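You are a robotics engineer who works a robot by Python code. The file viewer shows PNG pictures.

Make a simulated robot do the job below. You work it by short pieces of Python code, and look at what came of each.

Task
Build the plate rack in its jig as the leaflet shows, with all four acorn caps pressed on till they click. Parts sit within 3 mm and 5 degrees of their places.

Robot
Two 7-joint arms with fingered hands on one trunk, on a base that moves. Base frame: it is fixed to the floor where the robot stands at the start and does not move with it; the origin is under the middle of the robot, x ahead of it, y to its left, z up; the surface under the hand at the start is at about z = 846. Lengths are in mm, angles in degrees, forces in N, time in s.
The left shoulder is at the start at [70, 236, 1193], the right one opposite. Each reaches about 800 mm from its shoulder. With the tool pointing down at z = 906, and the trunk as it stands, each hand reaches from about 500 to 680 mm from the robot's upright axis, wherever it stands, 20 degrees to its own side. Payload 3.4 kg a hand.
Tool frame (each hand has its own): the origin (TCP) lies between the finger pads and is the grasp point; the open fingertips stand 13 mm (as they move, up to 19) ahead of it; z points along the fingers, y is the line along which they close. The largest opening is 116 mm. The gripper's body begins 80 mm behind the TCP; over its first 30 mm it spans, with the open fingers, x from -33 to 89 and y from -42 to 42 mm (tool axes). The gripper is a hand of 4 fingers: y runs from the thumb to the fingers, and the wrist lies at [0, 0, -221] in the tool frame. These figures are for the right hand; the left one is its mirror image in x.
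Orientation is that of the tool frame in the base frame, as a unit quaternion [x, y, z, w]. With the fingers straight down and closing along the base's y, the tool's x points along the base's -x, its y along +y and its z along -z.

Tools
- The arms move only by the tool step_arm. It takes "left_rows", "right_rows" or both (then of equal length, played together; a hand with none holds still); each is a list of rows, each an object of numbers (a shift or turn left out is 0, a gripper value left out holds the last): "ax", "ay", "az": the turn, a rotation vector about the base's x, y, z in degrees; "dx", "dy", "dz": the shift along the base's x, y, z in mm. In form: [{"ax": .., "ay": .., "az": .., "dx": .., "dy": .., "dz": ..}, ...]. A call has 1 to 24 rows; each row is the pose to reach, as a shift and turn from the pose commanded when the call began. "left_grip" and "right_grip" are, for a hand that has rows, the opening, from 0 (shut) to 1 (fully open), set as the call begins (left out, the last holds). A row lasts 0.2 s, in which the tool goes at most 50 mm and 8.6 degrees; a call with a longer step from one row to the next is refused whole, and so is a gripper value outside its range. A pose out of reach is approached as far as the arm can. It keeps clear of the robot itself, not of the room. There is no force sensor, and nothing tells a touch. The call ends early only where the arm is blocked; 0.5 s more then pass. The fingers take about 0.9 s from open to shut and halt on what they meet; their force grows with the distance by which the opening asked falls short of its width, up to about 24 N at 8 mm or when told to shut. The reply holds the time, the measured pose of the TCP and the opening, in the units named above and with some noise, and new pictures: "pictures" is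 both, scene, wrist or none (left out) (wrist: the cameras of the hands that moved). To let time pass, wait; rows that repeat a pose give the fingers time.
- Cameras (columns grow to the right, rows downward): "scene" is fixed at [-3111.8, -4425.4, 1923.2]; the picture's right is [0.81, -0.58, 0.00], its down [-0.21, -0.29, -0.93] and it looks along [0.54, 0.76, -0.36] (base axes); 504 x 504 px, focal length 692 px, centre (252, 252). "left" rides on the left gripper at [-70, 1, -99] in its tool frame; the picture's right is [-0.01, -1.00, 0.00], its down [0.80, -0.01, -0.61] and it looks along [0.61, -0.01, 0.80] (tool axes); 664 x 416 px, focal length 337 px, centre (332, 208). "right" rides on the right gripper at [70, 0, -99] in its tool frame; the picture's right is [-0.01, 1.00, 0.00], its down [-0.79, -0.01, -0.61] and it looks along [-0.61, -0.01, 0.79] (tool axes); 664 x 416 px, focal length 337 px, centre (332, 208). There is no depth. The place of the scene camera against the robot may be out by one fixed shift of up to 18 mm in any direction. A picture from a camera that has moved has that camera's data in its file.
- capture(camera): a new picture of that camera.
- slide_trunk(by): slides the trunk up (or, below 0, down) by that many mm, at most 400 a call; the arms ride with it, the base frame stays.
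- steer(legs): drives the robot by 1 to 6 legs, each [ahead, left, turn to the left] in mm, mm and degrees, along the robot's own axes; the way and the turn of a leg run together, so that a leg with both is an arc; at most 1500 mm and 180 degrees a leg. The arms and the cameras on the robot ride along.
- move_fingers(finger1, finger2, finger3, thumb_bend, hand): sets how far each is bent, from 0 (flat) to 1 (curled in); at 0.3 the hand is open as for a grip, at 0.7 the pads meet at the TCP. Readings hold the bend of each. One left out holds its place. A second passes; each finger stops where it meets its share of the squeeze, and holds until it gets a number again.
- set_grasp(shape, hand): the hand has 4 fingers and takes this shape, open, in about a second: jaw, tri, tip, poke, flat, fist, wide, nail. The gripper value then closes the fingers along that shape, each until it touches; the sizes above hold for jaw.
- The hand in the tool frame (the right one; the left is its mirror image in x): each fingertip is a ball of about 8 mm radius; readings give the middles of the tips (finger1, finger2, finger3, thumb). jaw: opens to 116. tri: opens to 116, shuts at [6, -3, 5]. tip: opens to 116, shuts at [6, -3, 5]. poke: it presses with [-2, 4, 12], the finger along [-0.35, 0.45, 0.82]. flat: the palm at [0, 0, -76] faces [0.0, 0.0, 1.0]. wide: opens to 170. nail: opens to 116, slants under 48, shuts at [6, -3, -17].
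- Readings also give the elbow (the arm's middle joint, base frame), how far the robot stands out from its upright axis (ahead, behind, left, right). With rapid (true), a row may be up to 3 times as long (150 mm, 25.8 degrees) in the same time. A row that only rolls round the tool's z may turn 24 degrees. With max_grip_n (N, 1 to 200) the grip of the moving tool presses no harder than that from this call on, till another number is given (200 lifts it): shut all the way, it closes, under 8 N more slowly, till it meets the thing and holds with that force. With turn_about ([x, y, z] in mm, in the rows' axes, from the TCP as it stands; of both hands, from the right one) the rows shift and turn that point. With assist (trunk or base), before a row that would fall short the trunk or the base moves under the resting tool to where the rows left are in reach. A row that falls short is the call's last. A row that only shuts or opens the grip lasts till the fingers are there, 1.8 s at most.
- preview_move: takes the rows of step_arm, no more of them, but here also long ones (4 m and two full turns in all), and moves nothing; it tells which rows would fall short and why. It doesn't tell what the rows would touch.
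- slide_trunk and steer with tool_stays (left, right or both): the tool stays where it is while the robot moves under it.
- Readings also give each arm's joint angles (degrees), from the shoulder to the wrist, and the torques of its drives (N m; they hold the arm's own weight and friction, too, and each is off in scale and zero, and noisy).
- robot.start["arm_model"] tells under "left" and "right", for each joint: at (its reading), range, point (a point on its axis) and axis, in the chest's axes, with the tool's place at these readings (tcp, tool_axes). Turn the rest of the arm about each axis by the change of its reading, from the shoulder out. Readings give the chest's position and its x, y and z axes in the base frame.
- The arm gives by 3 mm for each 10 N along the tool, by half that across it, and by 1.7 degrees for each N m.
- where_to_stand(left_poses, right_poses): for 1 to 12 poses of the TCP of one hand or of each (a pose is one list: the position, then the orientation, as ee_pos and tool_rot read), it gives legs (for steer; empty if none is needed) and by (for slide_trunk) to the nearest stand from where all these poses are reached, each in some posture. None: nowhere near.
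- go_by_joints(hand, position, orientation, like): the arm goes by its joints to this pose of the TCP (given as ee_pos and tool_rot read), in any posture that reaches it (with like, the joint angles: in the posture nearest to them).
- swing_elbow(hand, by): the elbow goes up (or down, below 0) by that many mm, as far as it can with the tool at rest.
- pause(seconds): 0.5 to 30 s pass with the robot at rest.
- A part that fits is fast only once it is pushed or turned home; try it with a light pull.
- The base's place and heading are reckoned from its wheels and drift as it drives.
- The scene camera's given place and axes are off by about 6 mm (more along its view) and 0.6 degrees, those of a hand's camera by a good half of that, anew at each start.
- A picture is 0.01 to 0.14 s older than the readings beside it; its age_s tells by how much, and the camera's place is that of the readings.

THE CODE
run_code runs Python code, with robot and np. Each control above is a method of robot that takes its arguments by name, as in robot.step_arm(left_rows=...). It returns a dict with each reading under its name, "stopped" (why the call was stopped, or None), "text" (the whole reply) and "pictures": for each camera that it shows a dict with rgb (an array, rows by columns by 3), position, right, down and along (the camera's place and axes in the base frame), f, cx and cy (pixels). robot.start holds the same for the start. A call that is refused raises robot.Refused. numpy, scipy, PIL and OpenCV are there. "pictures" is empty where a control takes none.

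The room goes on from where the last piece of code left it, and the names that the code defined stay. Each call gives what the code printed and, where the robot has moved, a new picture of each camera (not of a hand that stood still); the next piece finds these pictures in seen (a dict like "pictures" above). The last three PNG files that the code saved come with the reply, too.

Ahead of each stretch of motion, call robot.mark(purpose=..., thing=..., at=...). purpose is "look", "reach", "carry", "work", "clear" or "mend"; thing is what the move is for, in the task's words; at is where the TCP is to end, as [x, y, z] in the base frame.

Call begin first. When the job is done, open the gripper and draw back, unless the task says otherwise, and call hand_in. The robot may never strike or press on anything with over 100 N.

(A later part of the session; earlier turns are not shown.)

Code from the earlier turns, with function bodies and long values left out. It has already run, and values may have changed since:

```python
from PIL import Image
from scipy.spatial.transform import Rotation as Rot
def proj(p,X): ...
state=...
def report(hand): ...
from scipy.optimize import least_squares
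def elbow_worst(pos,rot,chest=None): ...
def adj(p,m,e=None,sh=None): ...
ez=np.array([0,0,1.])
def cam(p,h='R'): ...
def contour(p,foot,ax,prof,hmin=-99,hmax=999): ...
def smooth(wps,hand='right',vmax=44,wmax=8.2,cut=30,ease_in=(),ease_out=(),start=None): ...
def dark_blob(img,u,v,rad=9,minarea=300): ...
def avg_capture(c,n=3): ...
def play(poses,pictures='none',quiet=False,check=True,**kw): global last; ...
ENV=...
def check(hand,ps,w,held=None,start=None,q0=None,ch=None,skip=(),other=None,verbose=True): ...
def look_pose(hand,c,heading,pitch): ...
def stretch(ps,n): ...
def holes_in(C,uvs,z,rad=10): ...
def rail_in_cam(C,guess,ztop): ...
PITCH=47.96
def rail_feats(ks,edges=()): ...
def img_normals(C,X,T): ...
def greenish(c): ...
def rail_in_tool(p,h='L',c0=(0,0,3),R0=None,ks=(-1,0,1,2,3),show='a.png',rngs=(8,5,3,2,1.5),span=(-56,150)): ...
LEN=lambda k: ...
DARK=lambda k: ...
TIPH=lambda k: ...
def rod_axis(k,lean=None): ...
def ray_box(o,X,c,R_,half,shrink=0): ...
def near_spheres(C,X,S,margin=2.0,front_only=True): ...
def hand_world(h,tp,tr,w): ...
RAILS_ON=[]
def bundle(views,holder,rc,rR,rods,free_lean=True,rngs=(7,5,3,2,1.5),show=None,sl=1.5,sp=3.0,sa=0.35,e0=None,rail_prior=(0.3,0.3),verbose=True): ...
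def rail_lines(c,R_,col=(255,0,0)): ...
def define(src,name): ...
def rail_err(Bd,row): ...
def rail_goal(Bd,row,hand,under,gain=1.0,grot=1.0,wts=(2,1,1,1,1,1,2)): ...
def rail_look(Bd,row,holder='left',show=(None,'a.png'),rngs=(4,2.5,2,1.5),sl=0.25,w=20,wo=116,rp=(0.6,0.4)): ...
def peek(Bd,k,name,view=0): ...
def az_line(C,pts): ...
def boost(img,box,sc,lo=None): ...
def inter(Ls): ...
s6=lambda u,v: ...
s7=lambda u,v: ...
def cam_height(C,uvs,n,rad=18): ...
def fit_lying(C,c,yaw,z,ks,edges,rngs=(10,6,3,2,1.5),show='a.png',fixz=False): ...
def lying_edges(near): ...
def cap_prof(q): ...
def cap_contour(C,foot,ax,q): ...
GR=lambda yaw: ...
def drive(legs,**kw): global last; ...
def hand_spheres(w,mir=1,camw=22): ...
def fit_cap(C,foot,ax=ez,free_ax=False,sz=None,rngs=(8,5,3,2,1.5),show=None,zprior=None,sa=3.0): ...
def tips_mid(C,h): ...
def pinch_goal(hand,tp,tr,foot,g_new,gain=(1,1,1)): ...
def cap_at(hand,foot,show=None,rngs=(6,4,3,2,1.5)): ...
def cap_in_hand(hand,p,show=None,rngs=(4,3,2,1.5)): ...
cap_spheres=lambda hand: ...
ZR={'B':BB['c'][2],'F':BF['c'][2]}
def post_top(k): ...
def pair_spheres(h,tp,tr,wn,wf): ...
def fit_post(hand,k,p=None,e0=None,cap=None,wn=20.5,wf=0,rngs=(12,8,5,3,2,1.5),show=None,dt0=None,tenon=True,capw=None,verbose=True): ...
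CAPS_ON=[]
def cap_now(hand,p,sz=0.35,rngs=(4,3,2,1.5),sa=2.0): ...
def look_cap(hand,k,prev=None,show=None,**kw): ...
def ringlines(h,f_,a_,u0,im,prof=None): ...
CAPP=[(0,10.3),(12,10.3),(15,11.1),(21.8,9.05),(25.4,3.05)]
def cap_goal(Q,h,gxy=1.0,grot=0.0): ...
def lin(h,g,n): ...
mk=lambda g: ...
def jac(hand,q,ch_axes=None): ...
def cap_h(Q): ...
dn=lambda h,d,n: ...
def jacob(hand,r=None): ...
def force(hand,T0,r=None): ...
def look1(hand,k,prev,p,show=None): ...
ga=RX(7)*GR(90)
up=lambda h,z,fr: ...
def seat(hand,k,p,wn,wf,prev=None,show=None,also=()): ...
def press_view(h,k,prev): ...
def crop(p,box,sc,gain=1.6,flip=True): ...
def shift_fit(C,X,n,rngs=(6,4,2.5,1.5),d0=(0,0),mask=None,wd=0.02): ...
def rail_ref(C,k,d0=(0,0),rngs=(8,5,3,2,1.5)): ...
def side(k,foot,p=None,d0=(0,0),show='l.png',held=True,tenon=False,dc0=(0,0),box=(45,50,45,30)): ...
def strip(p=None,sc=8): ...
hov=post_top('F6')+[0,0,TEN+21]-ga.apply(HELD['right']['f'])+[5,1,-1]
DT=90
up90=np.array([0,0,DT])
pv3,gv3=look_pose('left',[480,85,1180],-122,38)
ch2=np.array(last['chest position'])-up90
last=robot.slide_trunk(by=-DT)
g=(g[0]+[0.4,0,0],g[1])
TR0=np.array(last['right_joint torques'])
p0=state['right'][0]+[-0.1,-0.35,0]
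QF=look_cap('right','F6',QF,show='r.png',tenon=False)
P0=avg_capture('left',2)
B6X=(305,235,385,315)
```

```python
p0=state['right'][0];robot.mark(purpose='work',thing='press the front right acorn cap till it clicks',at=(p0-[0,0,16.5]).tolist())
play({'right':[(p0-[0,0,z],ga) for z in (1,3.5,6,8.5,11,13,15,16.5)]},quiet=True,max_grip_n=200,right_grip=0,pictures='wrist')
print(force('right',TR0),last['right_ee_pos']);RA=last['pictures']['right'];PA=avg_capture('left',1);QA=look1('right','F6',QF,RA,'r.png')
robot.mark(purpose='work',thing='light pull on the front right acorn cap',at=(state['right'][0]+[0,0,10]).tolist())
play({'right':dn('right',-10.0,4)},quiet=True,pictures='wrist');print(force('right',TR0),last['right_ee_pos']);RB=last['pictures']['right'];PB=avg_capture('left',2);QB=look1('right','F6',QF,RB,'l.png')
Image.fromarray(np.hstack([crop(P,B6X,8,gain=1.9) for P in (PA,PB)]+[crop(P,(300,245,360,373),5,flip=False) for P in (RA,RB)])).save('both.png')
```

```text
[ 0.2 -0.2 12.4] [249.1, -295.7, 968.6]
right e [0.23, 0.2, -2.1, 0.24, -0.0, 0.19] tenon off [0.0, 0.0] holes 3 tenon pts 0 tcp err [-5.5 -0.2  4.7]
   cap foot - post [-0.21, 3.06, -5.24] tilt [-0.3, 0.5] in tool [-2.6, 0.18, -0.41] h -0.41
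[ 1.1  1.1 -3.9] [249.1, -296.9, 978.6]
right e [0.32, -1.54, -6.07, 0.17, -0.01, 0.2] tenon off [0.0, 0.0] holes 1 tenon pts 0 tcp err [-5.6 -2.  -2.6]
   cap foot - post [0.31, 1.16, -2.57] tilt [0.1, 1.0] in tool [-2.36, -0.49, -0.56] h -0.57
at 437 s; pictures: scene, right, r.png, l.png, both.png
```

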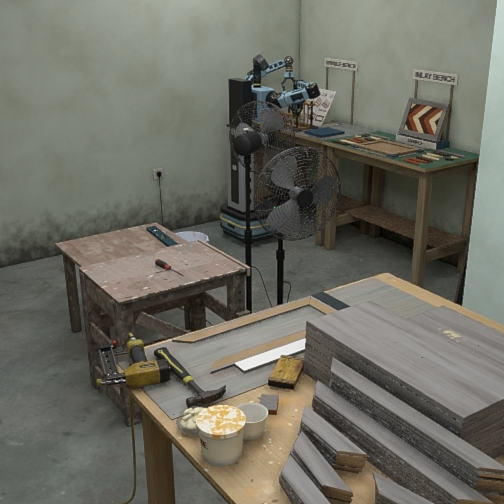

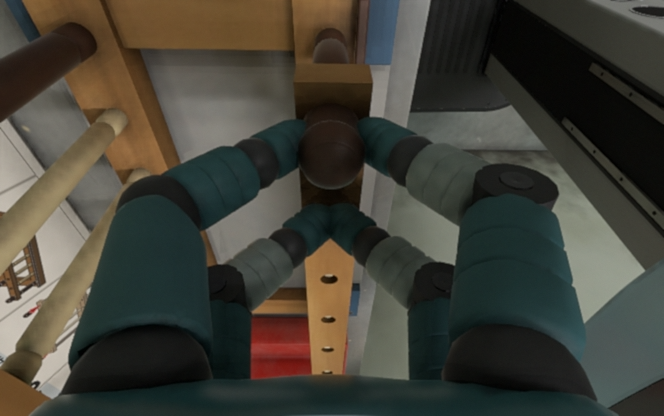

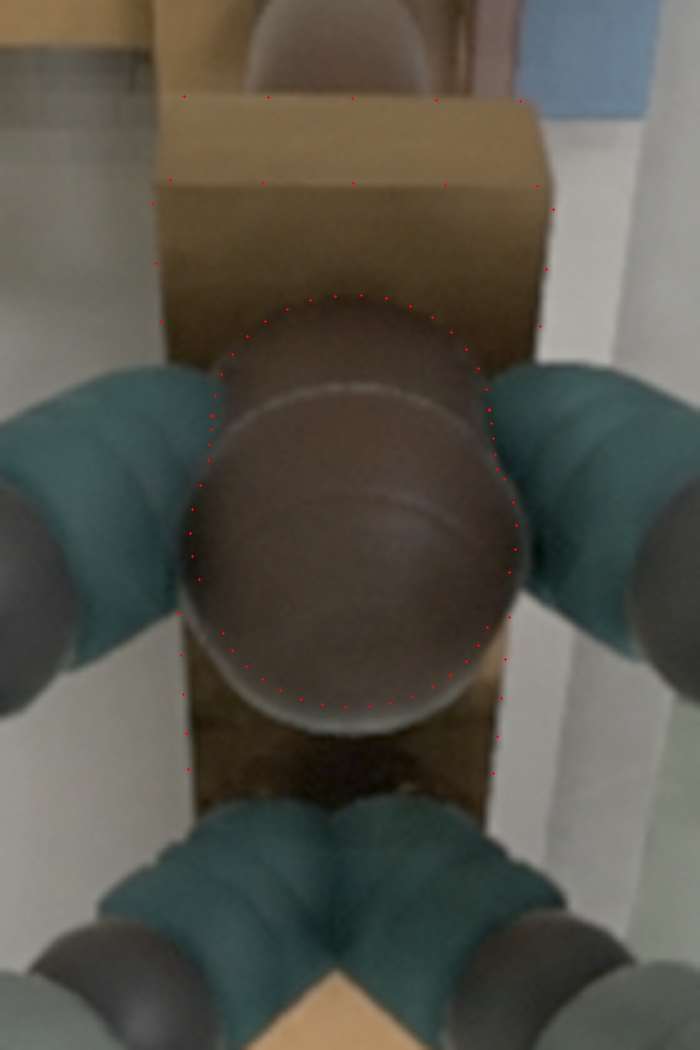

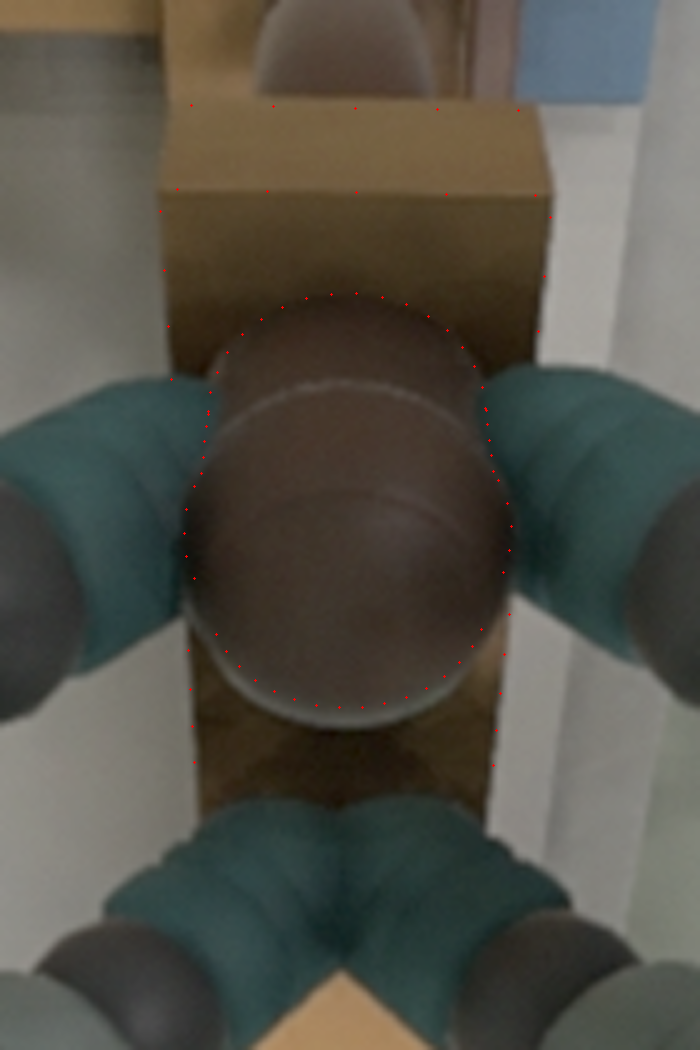

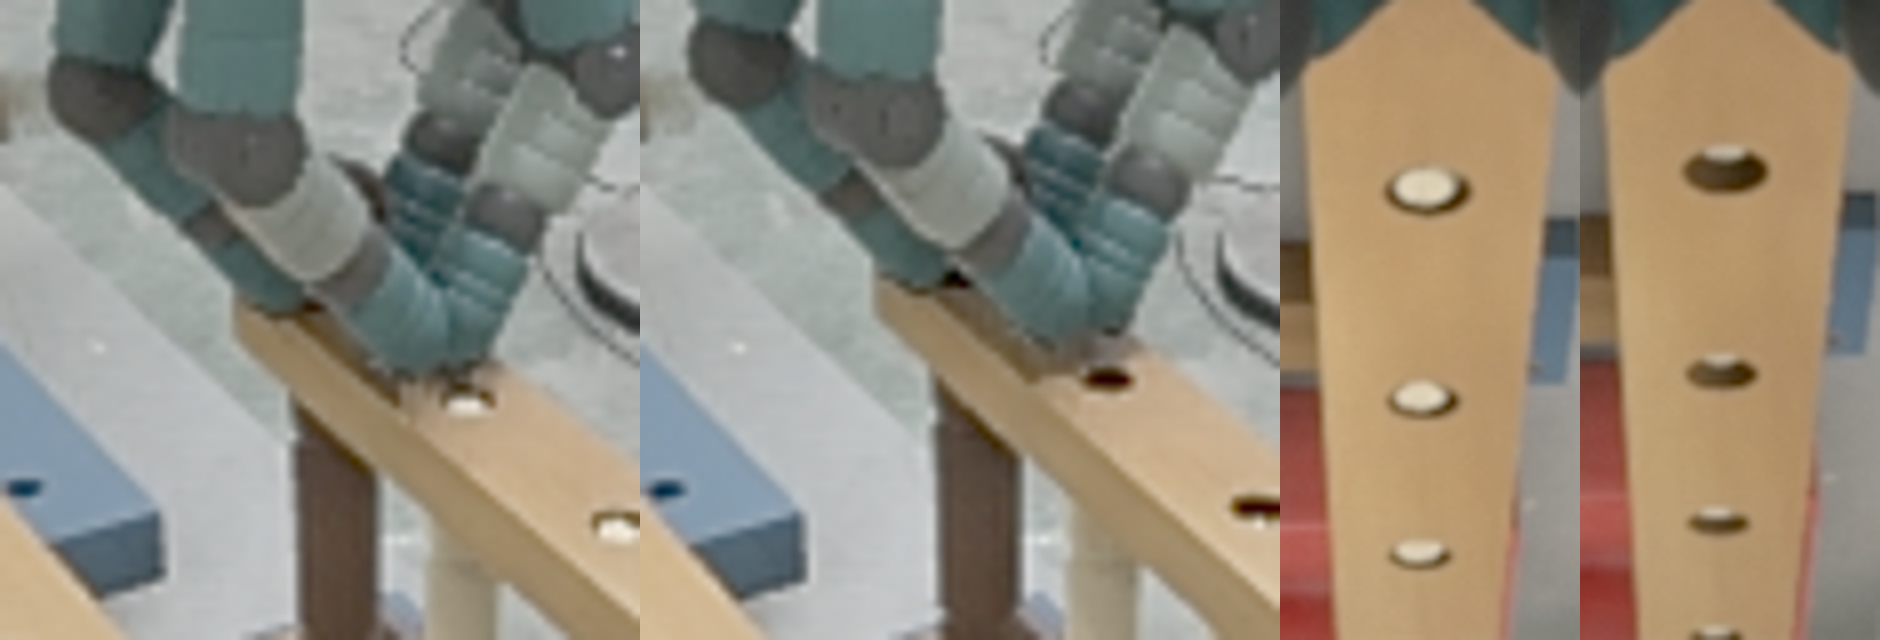

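```python
robot.mark(purpose='work',thing='set the front right post home again',at=(state['right'][0]-[0,0,10.5]).tolist())
play({'right':dn('right',10.5,4)},quiet=True,pictures='wrist');print(force('right',TR0),last['right_ee_pos']);RC=last['pictures']['right'];PC=avg_capture('left',2);QC=look1('right','F6',QF,RC,'r.png')
Image.fromarray(np.hstack([crop(P,B6X,8,gain=1.9) for P in (PA,PC)]+[crop(P,(300,245,360,373),5,flip=False) for P in (RA,RC)])).save('both.png')
```

```text
[ 1.2  1.3 16.3] [248.9, -297.1, 970.5]
right e [1.65, -0.03, -1.79, 0.31, -0.04, 0.72] tenon off [0.0, 0.0] holes 3 tenon pts 0 tcp err [-5.9 -0.3  5. ]
   cap foot - post [0.49, 2.96, -5.4] tilt [0.4, 0.9] in tool [-2.59, -0.74, -0.42] h -0.65
at 438 s; pictures: scene, right, r.png, both.png
```

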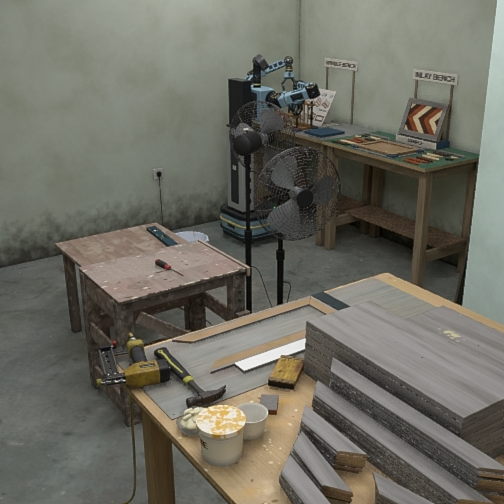

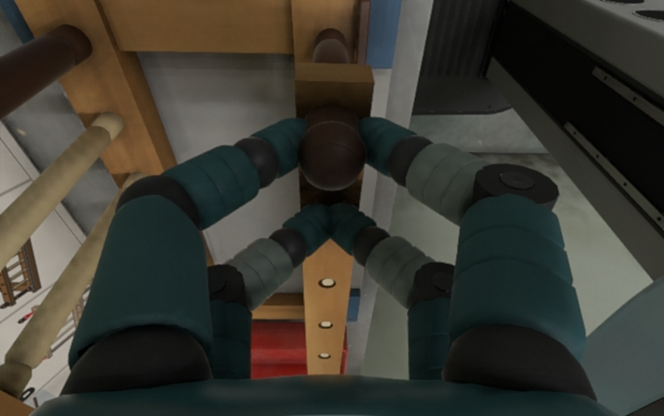

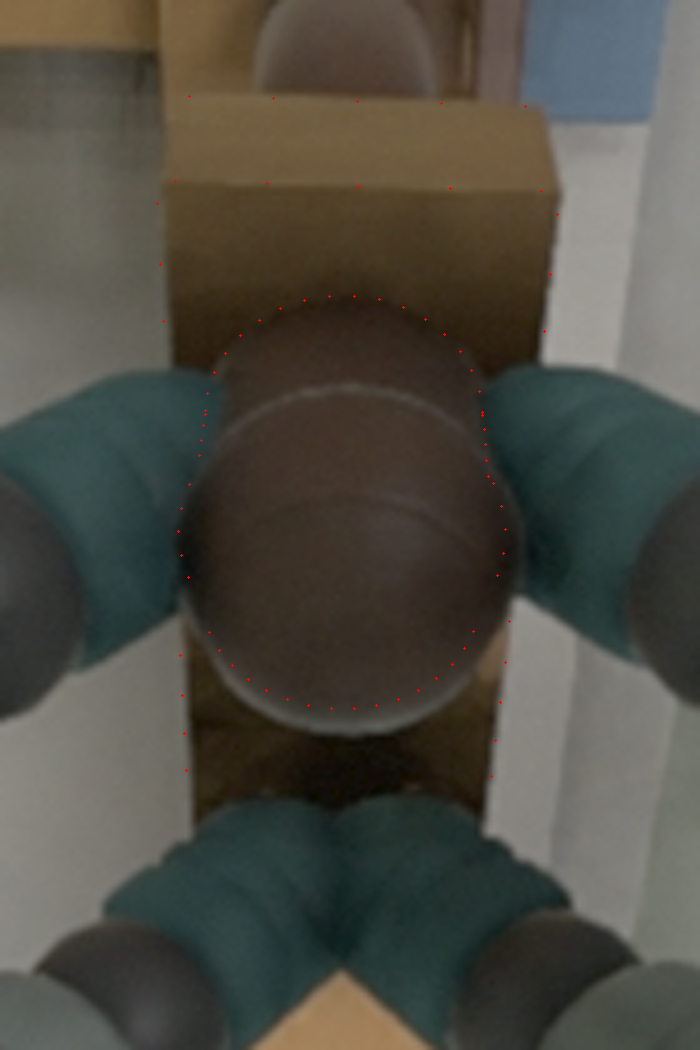

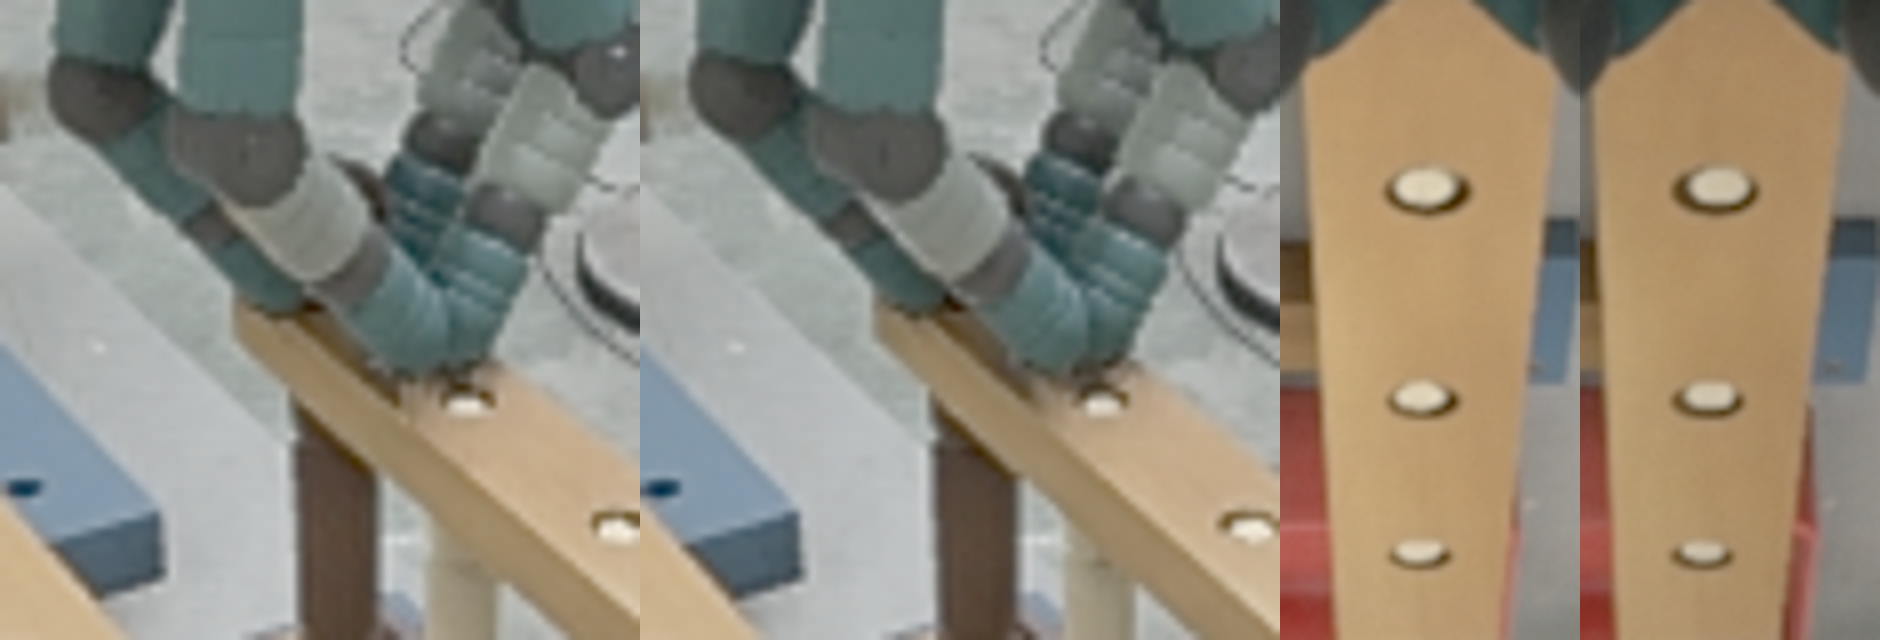

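```python
(CAPS_ON.append if isinstance(CAPS_ON,list) else CAPS_ON.add)('F6');ENV['capF6']=(post_top('F6')+[0,0,12.7],np.array([11.1,11.1,12.7]),Rot.identity())
pr=state['right'][0]+[0,0,5];pe,ge=look_pose('right',[316,-530,1150],90,38);print(pe)
Rr=smooth([(pr+[0,0,55],ga),(pe,ge)],cut=40,ease_in=(4,14,28),ease_out=(22,10),start=(pr,ga));assert check('right',Rr[3:],70,start=Rr[2])>15
robot.mark(purpose='clear',thing='front right acorn cap and the rack',at=pe.tolist())
play({'right':[(pr,ga)]},quiet=True)
play({'right':[(pr,ga),(pr,ga)]+Rr},right_grip=0.6,pictures='both')
PR_=avg_capture('right',5);PL_=avg_capture('left',5)
Image.fromarray(crop(PR_,(130,0,530,400),3,gain=1.5)).save('r.png');Image.fromarray(crop(PL_,(150,0,490,360),3,gain=1.5)).save('l.png')
```

```text
[ 317.6 -438.8 1070.2]
right 6 rows; ik err 0.0 q [128.0, 77.0, -99.0, 111.0, -59.0, 104.0, 41.0] 
   [(('hand', 'capF6'), (26.9, [256, -303, 1018])), (('hand', 'capB6'), (34.0, [280, -355, 1043])), (('hand', 'railB'), (39.1, [285, -368, 1047])), (('hand', 'F6'), (44.9, [256, -303, 1018])), (('hand', 'railF'), (48.5, [256, -303, 1018]))]
right pos [ 313.7 -440.4 1072.5] err [-3.9 -1.6  2.3] roterr [-0.35, 0.4, 0.05] w 69.5 J [127.0, 76.8, -96.4, 111.9, -58.6, 104.9, 42.6] stop None
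at 445 s; pictures: scene, right, r.png, l.png
```

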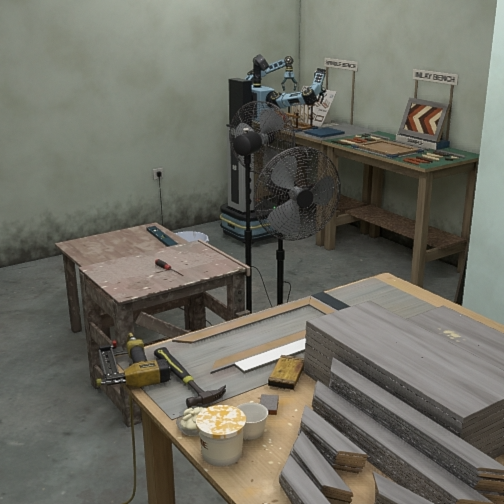

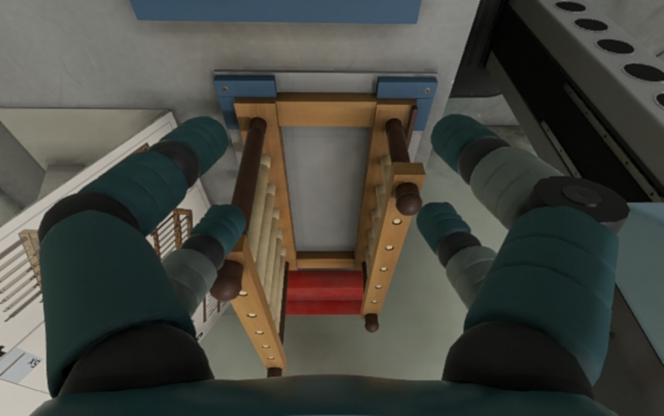

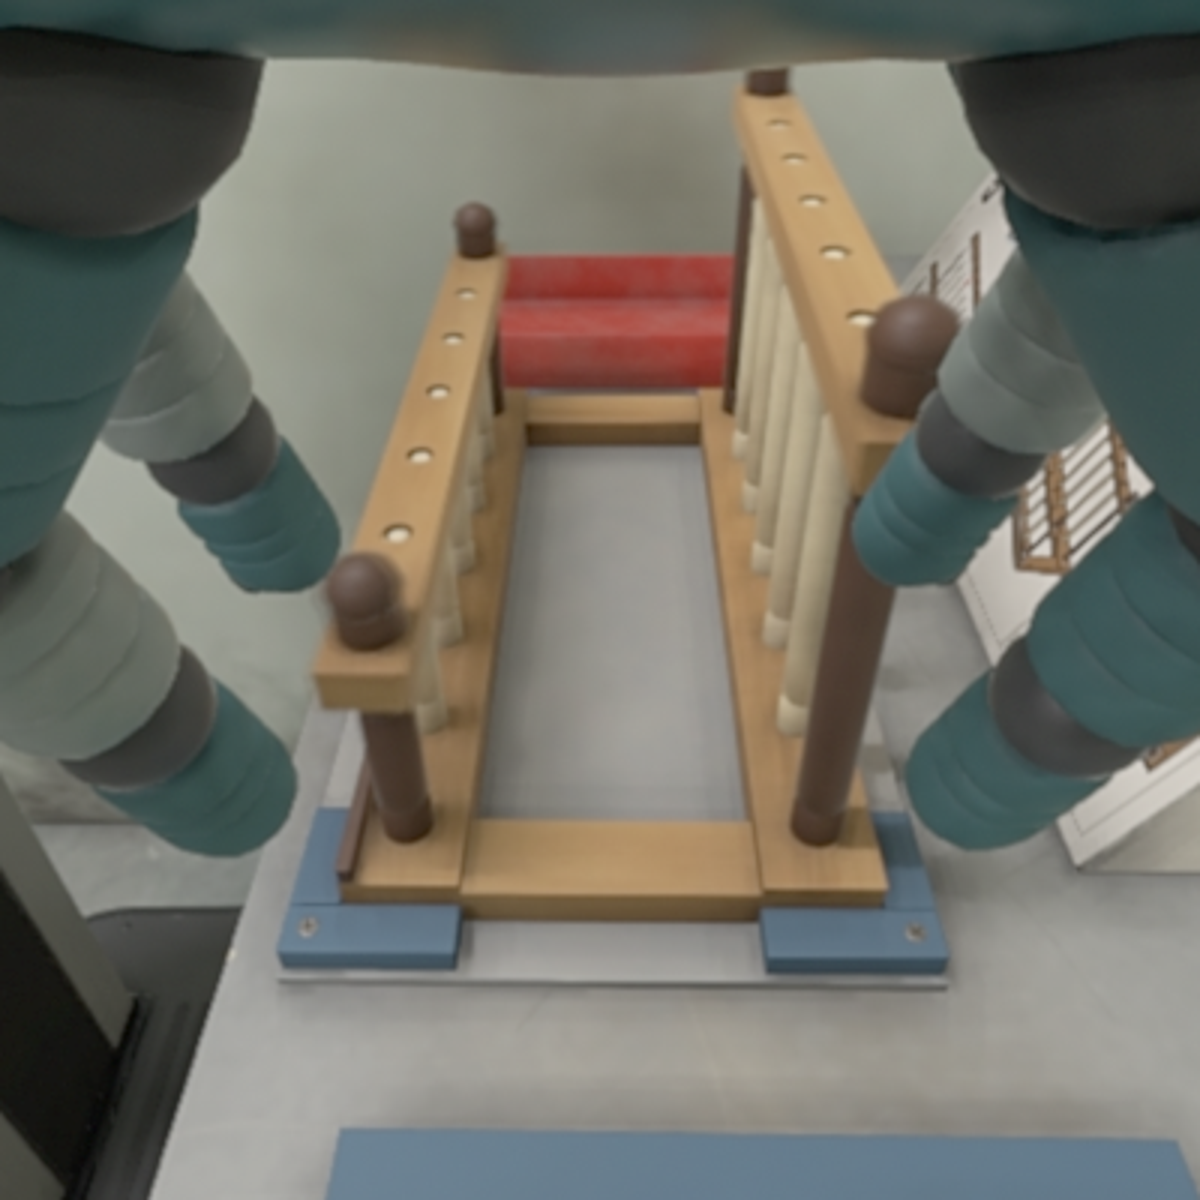

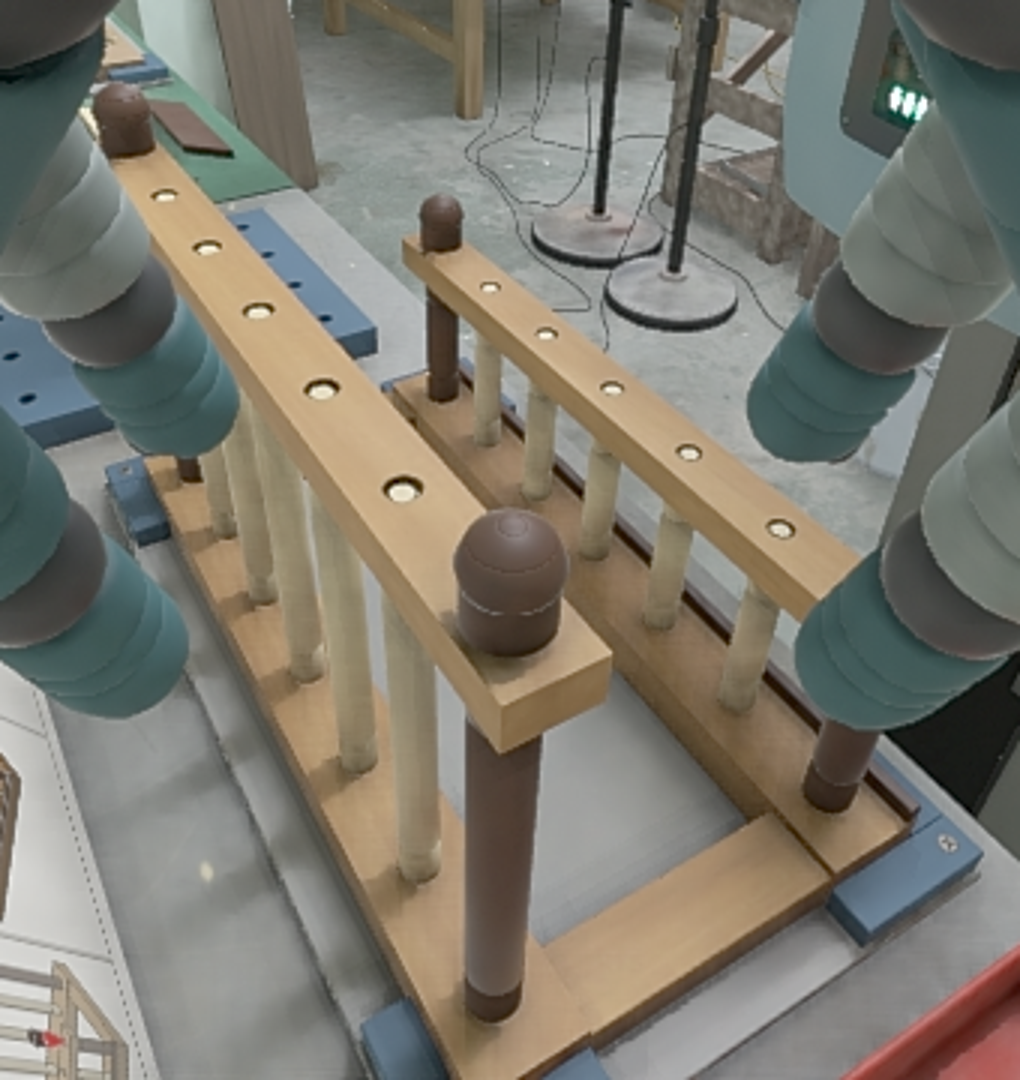

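```python
def tips_ref(C,row):
    c,R_=RAILS_ON[0 if row=='F' else 1];X=[];U=[]
    for j in range(-2,3):
        Xk=np.r_[(c+R_.apply([j*PITCH,0,0]))[:2],ZR[row]];u=proj(C,Xk);b=dark_blob(255-C['rgb'][...,::-1],u[0],u[1],int(337*7/np.linalg.norm(Xk-C['position']))+4,minarea=5)
        if b: X.append(Xk);U.append(np.array(b[:2]))
    return np.array(X),np.array(U)
CL=cam(PL_,'L');CR=cam(PR_,'R');CC={}
for nm,C0 in (('L',CL),('R',CR)):
    D=[tips_ref(C0,r_) for r_ in 'FB'];X=np.vstack([d_[0] for d_ in D]);U=np.vstack([d_[1] for d_ in D])
    s=least_squares(lambda e:np.r_[((proj(adj(C0,np.zeros(6),e),X)-U)/0.5).ravel(),e/np.array([4,4,4,.4,.4,.4])],np.zeros(6),loss='soft_l1');CC[nm]=adj(C0,np.zeros(6),s.x)
    print(nm,len(X),'tips; residual px',np.abs(proj(CC[nm],X)-U).max(1).round(1).tolist(),s.x.round(1))
for nm,ks in (('L',('B0','B6','F6')),('R',('F0','F6','B6'))):
    C=CC[nm]
    for k in ks:
        T=post_top(k);X,n,hh=contour(C,T+[0,0,1],ez,CAPP);d=shift_fit(C,X,n,(3,2,1.5));v=T-np.array(C['position']);lat=np.cross(v,ez);lat/=np.linalg.norm(lat)
        A=np.c_[proj(C,T+lat)-proj(C,T),proj(C,T+ez)-proj(C,T)];print(nm,k,'lateral, height',(np.linalg.solve(A,d)+[0,1]).round(1))
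Image.fromarray(np.hstack([crop(PR_,(380,150,440,225),9,gain=1.7),crop(PR_,(352,290,392,340),14,gain=1.7)[:675],crop(PL_,(322,255,362,305),14,gain=1.7)[:675]])).save('both.png')
```

```text
L 10 tips; residual px [0.1, 0.2, 0.1, 0.4, 0.4, 0.2, 0.1, 0.1, 0.4, 0.2] [-0.2  1.4  1.3 -0.  -0.2  0. ]
R 8 tips; residual px [0.1, 0.2, 0.1, 0.1, 0.0, 0.2, 0.1, 0.3] [ 1.4 -1.6  0.4  0.  -0.1  0.3]
L B0 lateral, height [-0.2  1.8]
L B6 lateral, height [0.3 2.5]
L F6 lateral, height [-0.2  2.2]
R F0 lateral, height [-0.6  2.3]
R F6 lateral, height [0.9 2.1]
R B6 lateral, height [0.5 2. ]
at 445 s; pictures: both.png
```

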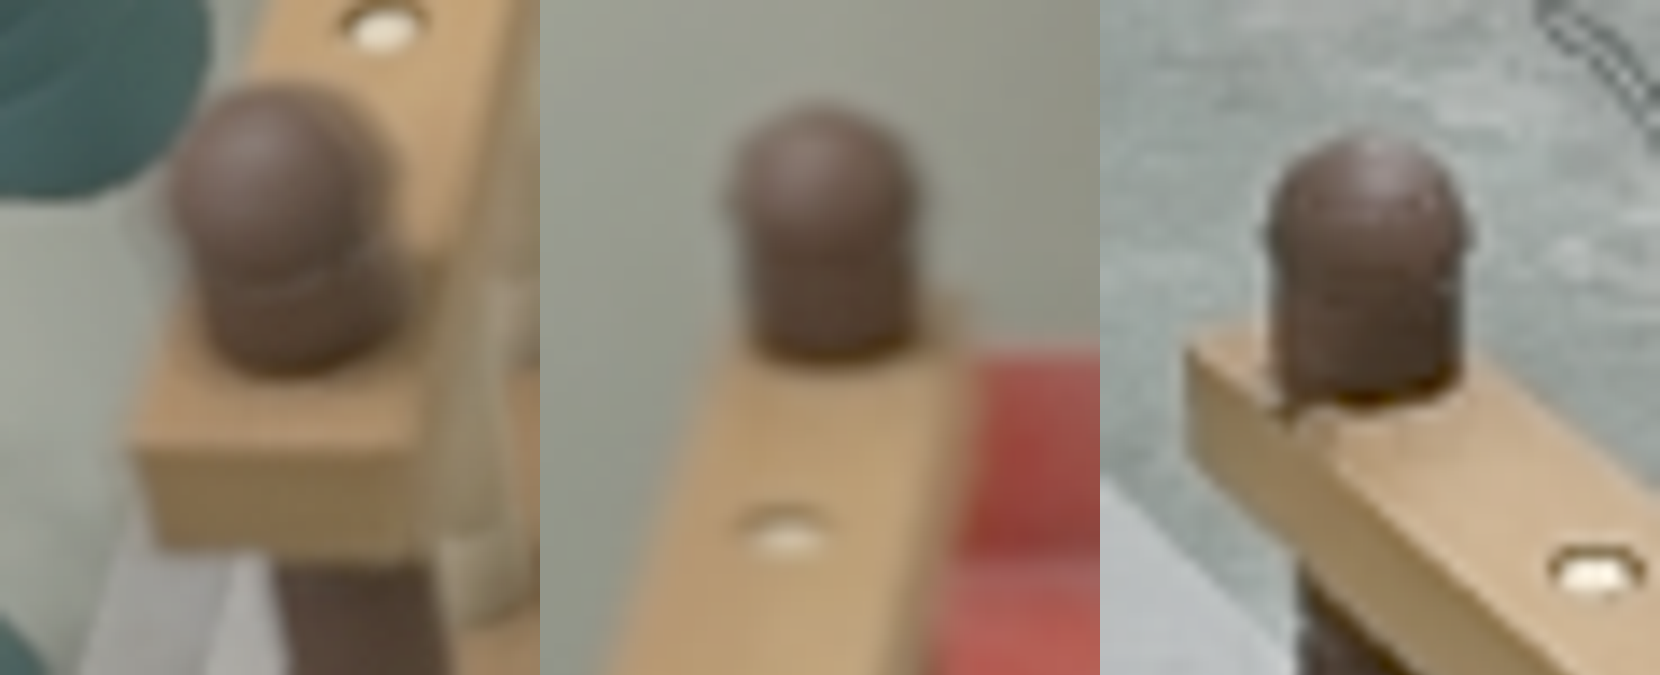

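```python
pl,gl0=state['left'];pr,gr0=state['right']
gl1=look_pose('left',[0,0,0],-122,46)[1];gr1=look_pose('right',[0,0,0],90,45)[1]
L=smooth([(pl+[12,14,70],gl1)],hand='left',ease_in=(12,),ease_out=(10,),vmax=26);Rr=smooth([(pr+[0,-25,60],gr1)],ease_in=(12,),ease_out=(10,),vmax=26)
assert check('left',L,116)>20 and check('right',Rr,116)>20 and max(elbow_worst(*x)[0][1] for x in L)<265
n=max(len(L),len(Rr));robot.mark(purpose='clear',thing='the finished plate rack',at=Rr[-1][0].tolist())
play({'left':stretch(L,n),'right':stretch(Rr,n)},left_grip=1,right_grip=1,pictures='both')
```

```text
left 4 rows; ik err 0.0 q [128.0, 25.0, -100.0, 58.0, -57.0, 113.0, 6.0] 
   [(('hand', 'capB0'), (59.3, [432, 9, 1108])), (('arm', 'wallL'), (70.5, [433, 10, 1114])), (('hand', 'railB'), (76.6, [432, 9, 1108])), (('hand', 'B0'), (80.7, [432, 9, 1108])), (('hand', 'strut'), (98.1, [432, 9, 1108]))]
right 4 rows; ik err 0.0 q [143.0, 69.0, -107.0, 102.0, -57.0, 113.0, 39.0] 
   [(('hand', 'capB6'), (84.5, [318, -441, 1076])), (('hand', 'railB'), (85.9, [318, -441, 1076])), (('hand', 'B6'), (95.8, [318, -441, 1076])), (('hand', 'capF6'), (123.8, [318, -441, 1076])), (('hand', 'railF'), (138.9, [318, -441, 1076]))]
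left pos [ 439.8   22.1 1176.6] err [-3.5  0.3  4.6] roterr [-0.18, 0.31, -0.26] w 115.3 J [129.3, 25.8, -100.7, 58.3, -55.5, 113.5, 5.8] stop None
right pos [ 313.9 -464.7 1131.4] err [-3.7 -0.9  1.2] roterr [0.14, 0.25, -0.07] w 113.9 J [135.1, 69.7, -96.9, 102.4, -58.5, 115.9, 41.6] stop None
at 447 s; pictures: scene, right, left
```

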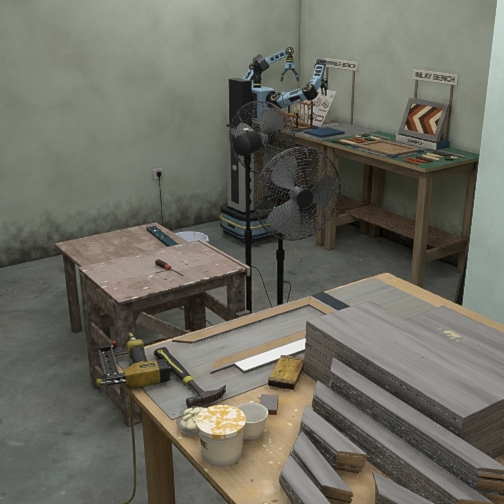

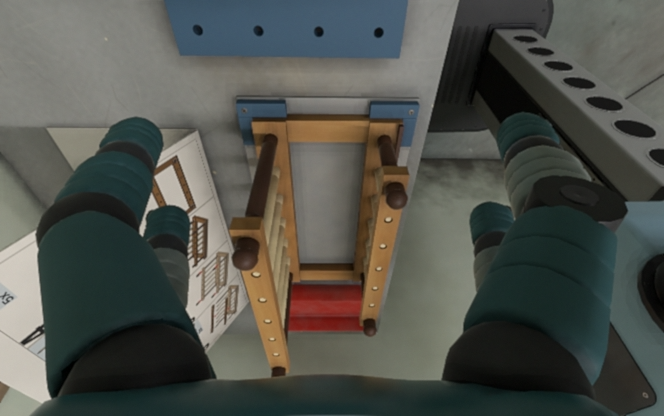

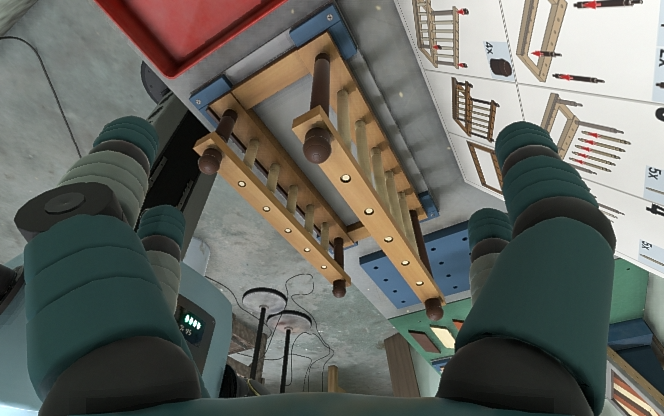

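Request:
hand_in()

```text
Handed in.
```

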